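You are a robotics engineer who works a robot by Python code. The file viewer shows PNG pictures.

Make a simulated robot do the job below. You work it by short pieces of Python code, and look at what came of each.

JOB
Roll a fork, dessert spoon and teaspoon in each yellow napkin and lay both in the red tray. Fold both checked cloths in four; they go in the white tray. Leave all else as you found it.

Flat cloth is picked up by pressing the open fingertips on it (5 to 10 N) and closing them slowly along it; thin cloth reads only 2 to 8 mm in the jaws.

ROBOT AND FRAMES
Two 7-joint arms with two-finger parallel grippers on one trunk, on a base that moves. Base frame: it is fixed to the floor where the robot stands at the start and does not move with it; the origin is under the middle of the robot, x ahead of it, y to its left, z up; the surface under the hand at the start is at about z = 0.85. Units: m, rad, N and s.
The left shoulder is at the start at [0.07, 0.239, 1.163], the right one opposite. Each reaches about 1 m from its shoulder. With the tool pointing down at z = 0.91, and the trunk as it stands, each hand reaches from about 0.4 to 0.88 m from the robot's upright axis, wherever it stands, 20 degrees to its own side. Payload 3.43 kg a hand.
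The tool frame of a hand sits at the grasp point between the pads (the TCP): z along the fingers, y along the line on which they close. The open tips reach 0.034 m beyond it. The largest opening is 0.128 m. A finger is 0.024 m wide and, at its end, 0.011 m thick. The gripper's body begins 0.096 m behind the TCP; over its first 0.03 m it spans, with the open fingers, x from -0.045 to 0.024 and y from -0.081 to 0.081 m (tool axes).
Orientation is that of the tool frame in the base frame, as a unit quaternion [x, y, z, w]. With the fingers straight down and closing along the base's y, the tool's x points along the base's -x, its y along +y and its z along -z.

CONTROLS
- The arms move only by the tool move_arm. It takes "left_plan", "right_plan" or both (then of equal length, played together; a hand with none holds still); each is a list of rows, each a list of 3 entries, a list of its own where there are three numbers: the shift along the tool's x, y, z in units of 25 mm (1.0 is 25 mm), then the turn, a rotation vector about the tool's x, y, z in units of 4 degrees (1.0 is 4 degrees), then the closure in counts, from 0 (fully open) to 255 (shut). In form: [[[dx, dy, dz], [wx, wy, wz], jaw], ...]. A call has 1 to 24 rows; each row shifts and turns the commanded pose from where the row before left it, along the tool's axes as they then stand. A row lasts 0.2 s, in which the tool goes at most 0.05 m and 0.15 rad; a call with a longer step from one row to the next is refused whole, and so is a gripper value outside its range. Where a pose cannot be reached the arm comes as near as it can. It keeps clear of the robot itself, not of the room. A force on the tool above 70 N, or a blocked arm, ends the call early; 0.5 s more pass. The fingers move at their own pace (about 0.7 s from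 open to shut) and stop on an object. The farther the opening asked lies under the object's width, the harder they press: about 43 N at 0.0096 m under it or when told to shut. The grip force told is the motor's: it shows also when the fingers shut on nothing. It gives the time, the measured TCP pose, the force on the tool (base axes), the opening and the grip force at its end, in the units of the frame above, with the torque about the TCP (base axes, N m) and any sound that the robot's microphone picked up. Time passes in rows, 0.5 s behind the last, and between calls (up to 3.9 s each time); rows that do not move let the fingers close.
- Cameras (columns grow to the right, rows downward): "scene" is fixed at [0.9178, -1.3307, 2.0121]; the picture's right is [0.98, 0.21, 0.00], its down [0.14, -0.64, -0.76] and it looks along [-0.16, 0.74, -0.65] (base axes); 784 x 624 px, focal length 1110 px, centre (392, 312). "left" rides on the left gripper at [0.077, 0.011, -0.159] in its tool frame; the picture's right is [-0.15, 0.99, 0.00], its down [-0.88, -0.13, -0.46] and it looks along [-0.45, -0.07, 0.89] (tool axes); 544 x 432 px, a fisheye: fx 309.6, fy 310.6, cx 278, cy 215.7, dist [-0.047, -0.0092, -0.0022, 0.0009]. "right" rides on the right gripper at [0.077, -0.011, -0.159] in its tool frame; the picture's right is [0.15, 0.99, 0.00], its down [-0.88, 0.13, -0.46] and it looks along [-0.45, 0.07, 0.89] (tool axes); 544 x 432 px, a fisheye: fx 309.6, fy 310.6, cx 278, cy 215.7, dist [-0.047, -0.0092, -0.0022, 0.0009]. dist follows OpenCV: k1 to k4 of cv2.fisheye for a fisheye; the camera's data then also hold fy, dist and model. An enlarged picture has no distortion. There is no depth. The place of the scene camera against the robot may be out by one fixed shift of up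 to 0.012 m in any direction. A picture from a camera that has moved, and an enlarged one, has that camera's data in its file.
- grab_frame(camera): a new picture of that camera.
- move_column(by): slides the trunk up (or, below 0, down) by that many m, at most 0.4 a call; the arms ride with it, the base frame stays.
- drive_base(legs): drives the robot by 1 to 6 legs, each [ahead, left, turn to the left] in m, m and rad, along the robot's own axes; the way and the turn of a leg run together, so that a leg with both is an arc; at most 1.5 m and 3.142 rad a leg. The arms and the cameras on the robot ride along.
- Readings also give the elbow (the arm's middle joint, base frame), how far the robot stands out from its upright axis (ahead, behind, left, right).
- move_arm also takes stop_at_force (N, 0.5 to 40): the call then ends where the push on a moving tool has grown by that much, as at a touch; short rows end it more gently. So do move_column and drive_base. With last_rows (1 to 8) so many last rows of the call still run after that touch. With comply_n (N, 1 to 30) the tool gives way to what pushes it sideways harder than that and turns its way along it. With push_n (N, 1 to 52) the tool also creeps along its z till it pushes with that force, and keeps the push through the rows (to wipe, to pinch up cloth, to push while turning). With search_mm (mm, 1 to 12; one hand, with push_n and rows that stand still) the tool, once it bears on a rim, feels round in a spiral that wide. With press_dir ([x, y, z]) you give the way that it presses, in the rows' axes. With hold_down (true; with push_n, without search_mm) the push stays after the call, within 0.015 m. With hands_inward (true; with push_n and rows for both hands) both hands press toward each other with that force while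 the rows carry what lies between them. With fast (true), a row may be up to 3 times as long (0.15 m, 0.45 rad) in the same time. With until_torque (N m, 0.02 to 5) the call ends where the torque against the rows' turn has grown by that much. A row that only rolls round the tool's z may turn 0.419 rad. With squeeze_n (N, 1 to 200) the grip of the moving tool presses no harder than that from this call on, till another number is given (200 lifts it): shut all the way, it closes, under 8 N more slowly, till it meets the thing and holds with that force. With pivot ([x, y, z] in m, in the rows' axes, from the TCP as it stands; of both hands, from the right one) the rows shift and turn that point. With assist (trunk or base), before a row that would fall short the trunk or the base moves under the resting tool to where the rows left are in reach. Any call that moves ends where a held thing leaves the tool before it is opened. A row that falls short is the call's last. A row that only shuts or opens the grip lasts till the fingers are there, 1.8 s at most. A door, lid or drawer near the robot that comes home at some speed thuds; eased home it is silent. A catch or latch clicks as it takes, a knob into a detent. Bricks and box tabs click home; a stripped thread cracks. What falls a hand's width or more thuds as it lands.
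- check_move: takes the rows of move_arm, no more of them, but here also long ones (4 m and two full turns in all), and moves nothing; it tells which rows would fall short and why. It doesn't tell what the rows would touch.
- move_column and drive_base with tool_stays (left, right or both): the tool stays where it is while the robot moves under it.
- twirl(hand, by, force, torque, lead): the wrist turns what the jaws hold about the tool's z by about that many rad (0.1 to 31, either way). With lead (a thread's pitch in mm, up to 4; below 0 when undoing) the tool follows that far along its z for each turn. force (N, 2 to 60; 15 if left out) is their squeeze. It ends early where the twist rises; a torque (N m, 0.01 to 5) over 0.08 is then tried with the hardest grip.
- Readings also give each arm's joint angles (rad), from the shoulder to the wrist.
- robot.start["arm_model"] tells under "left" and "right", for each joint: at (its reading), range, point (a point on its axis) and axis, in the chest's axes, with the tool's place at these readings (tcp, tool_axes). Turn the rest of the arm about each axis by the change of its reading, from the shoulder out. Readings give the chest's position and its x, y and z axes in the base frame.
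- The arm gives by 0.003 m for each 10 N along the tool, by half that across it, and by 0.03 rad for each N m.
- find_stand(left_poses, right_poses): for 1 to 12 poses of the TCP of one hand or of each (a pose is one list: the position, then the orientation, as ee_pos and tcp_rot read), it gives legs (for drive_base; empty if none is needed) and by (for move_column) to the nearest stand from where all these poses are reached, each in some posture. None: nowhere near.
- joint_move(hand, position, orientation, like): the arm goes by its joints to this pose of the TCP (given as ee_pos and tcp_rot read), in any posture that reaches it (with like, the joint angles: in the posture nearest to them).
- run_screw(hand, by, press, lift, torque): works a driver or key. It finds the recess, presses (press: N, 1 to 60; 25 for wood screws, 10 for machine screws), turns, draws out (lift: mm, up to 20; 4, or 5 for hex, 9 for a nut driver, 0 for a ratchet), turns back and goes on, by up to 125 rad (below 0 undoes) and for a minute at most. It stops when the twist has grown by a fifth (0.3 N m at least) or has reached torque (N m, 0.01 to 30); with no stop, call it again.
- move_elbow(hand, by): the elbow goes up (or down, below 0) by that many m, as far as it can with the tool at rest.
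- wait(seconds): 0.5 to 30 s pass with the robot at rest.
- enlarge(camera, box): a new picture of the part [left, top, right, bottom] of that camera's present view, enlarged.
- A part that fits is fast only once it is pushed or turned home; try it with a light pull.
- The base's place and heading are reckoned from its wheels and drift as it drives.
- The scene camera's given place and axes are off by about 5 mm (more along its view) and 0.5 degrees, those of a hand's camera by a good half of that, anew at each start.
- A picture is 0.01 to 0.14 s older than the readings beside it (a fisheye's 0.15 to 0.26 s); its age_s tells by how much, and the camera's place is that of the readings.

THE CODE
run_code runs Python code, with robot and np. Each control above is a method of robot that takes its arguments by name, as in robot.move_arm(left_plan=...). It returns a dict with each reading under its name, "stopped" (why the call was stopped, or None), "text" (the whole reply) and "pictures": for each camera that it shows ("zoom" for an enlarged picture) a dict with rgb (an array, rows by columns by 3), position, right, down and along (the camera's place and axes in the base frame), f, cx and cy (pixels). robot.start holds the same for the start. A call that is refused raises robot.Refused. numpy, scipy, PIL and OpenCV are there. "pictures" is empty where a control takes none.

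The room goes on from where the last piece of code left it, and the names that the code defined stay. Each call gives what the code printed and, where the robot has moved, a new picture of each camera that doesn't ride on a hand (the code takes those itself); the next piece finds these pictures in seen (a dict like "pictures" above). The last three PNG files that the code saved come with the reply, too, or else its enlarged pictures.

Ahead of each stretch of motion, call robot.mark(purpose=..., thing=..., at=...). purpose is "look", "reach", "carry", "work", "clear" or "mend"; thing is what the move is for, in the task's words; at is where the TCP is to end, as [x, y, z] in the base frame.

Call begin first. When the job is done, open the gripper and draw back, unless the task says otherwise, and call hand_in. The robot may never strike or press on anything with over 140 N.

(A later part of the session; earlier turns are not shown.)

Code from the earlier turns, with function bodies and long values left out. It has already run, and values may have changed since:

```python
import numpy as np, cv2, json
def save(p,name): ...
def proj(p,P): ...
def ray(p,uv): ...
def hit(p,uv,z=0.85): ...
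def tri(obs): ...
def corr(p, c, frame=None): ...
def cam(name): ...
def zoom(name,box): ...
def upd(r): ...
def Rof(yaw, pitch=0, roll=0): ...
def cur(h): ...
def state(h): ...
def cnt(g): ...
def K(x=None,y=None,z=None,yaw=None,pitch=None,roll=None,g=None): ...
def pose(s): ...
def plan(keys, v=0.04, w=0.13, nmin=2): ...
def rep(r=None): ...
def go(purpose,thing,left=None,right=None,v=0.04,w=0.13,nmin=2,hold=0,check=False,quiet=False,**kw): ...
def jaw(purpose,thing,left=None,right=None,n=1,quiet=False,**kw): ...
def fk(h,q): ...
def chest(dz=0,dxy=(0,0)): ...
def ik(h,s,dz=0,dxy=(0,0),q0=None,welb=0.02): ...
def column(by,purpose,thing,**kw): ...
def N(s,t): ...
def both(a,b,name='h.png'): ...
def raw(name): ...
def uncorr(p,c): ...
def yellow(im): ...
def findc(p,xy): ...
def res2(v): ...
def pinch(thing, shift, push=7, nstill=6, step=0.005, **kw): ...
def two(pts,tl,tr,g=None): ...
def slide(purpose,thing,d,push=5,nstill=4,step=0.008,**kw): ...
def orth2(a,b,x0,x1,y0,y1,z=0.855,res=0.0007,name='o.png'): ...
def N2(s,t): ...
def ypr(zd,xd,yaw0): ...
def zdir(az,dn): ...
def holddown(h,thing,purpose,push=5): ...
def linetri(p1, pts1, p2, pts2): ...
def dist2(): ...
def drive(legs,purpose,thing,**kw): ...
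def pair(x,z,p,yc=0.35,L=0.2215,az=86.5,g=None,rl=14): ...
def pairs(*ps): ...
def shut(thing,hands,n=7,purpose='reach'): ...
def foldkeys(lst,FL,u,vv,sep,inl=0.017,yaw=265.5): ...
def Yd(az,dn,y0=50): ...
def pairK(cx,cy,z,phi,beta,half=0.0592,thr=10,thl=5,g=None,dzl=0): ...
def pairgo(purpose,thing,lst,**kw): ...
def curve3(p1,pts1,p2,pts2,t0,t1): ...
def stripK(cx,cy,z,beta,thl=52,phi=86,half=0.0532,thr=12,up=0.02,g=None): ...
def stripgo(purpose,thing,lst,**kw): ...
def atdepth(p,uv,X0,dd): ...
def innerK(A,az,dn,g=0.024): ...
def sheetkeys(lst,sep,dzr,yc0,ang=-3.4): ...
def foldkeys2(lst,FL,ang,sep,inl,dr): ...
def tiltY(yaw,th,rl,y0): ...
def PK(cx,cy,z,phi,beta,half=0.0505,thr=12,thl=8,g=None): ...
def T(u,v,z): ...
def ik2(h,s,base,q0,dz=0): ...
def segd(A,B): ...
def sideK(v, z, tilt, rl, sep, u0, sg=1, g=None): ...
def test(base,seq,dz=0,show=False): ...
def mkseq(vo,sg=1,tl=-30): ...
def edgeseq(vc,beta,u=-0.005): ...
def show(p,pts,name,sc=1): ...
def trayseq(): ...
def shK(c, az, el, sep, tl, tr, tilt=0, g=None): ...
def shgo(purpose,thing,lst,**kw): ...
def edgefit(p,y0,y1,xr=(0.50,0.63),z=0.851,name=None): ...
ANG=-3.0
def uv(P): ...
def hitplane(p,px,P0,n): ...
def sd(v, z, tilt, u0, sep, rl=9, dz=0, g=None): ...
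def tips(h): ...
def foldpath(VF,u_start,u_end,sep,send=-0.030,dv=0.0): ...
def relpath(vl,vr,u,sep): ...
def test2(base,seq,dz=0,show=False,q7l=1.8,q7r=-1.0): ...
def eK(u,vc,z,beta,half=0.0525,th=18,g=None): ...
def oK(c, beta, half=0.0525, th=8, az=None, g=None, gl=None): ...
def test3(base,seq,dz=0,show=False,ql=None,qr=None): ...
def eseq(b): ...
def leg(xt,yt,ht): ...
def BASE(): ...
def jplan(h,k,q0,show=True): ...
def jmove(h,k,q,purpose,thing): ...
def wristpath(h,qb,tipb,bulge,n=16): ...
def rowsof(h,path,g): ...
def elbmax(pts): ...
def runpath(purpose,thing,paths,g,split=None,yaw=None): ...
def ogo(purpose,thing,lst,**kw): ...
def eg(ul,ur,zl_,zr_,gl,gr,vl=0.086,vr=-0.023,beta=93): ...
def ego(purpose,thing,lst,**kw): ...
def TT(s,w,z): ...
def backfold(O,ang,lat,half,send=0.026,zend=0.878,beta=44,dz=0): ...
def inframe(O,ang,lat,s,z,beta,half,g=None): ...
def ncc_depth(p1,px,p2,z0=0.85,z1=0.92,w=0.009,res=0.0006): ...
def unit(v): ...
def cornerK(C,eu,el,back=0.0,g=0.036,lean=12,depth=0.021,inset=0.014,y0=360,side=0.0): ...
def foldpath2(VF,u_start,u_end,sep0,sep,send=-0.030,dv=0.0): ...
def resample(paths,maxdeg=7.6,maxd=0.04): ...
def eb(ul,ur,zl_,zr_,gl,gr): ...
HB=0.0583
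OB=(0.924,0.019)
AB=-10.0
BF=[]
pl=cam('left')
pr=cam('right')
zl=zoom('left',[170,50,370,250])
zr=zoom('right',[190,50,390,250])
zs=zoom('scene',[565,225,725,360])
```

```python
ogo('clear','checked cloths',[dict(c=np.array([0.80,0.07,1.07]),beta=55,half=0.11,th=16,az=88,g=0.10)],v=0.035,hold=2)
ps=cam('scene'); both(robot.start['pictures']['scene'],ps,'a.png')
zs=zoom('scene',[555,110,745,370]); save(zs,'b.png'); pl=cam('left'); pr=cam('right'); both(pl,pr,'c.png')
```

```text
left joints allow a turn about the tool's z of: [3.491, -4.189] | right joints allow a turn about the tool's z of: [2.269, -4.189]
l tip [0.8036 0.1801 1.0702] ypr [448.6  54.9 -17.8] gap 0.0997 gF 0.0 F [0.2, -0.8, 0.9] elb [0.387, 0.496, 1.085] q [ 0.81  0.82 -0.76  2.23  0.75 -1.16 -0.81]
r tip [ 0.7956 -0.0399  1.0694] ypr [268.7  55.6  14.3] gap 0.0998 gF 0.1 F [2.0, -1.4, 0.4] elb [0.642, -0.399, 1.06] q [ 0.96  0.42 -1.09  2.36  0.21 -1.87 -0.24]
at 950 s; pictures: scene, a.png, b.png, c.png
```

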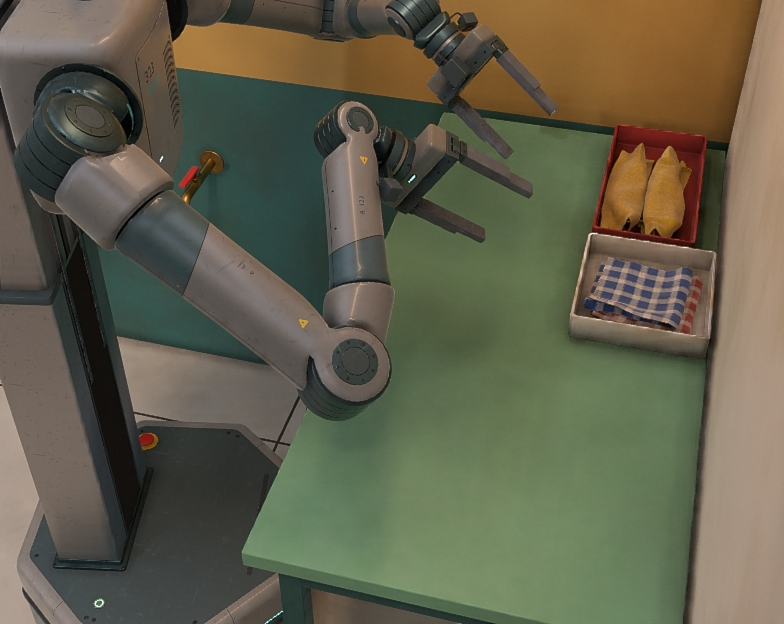

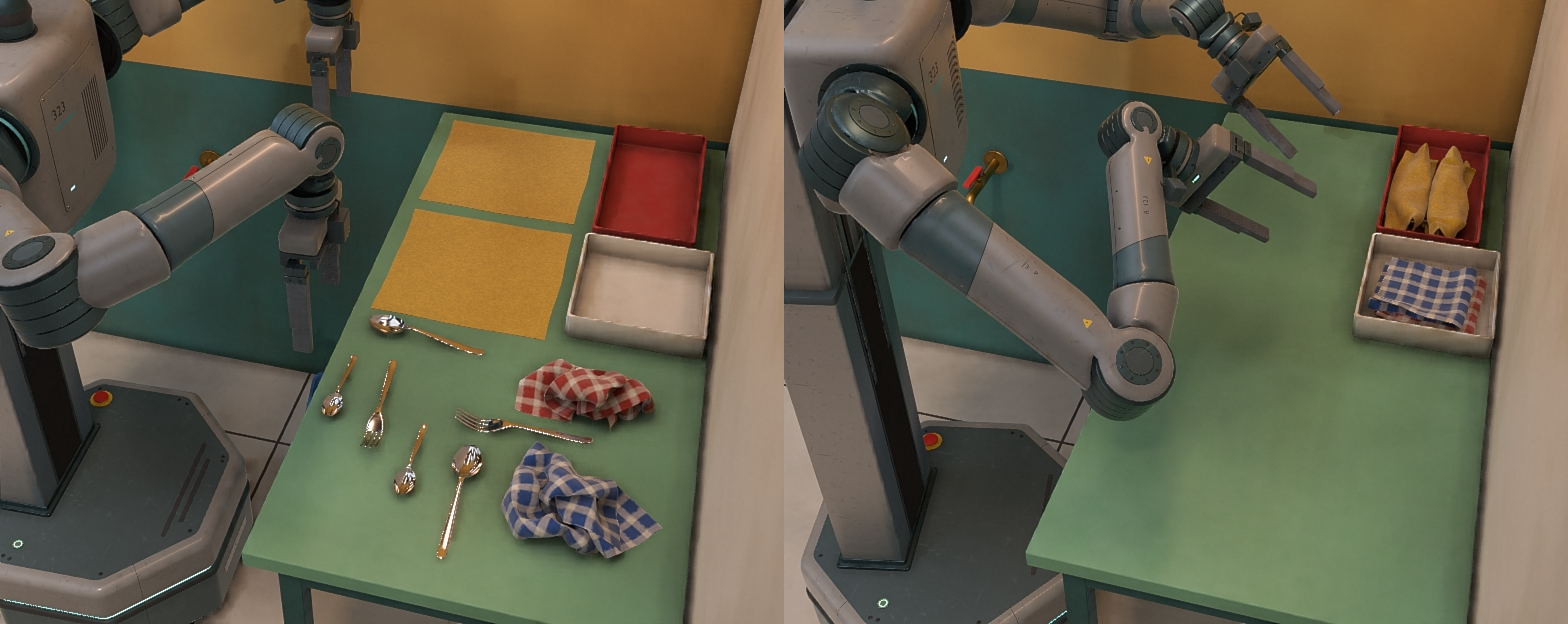

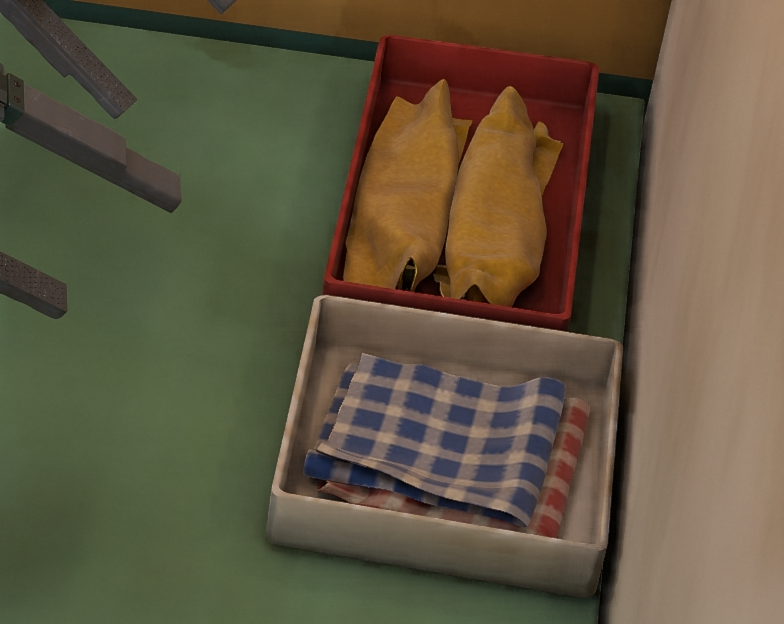

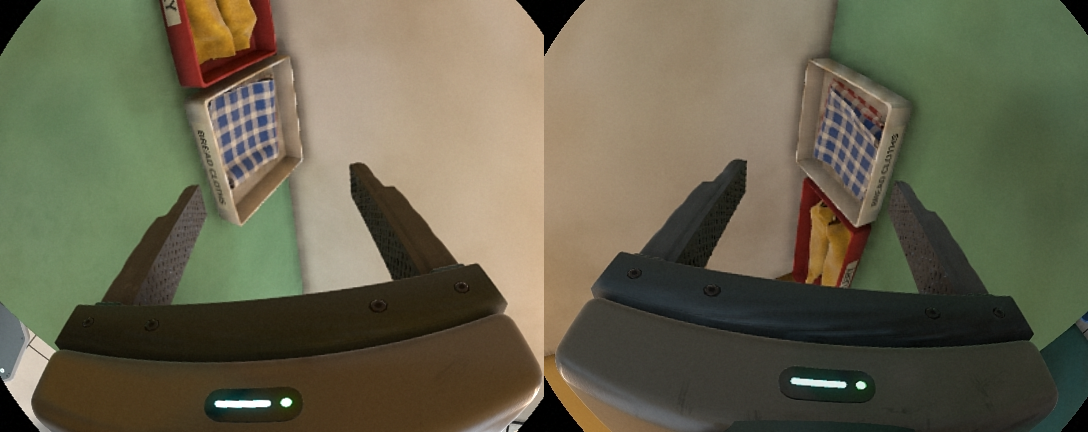

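Request:
hand_in()

```text
Handed in.
```

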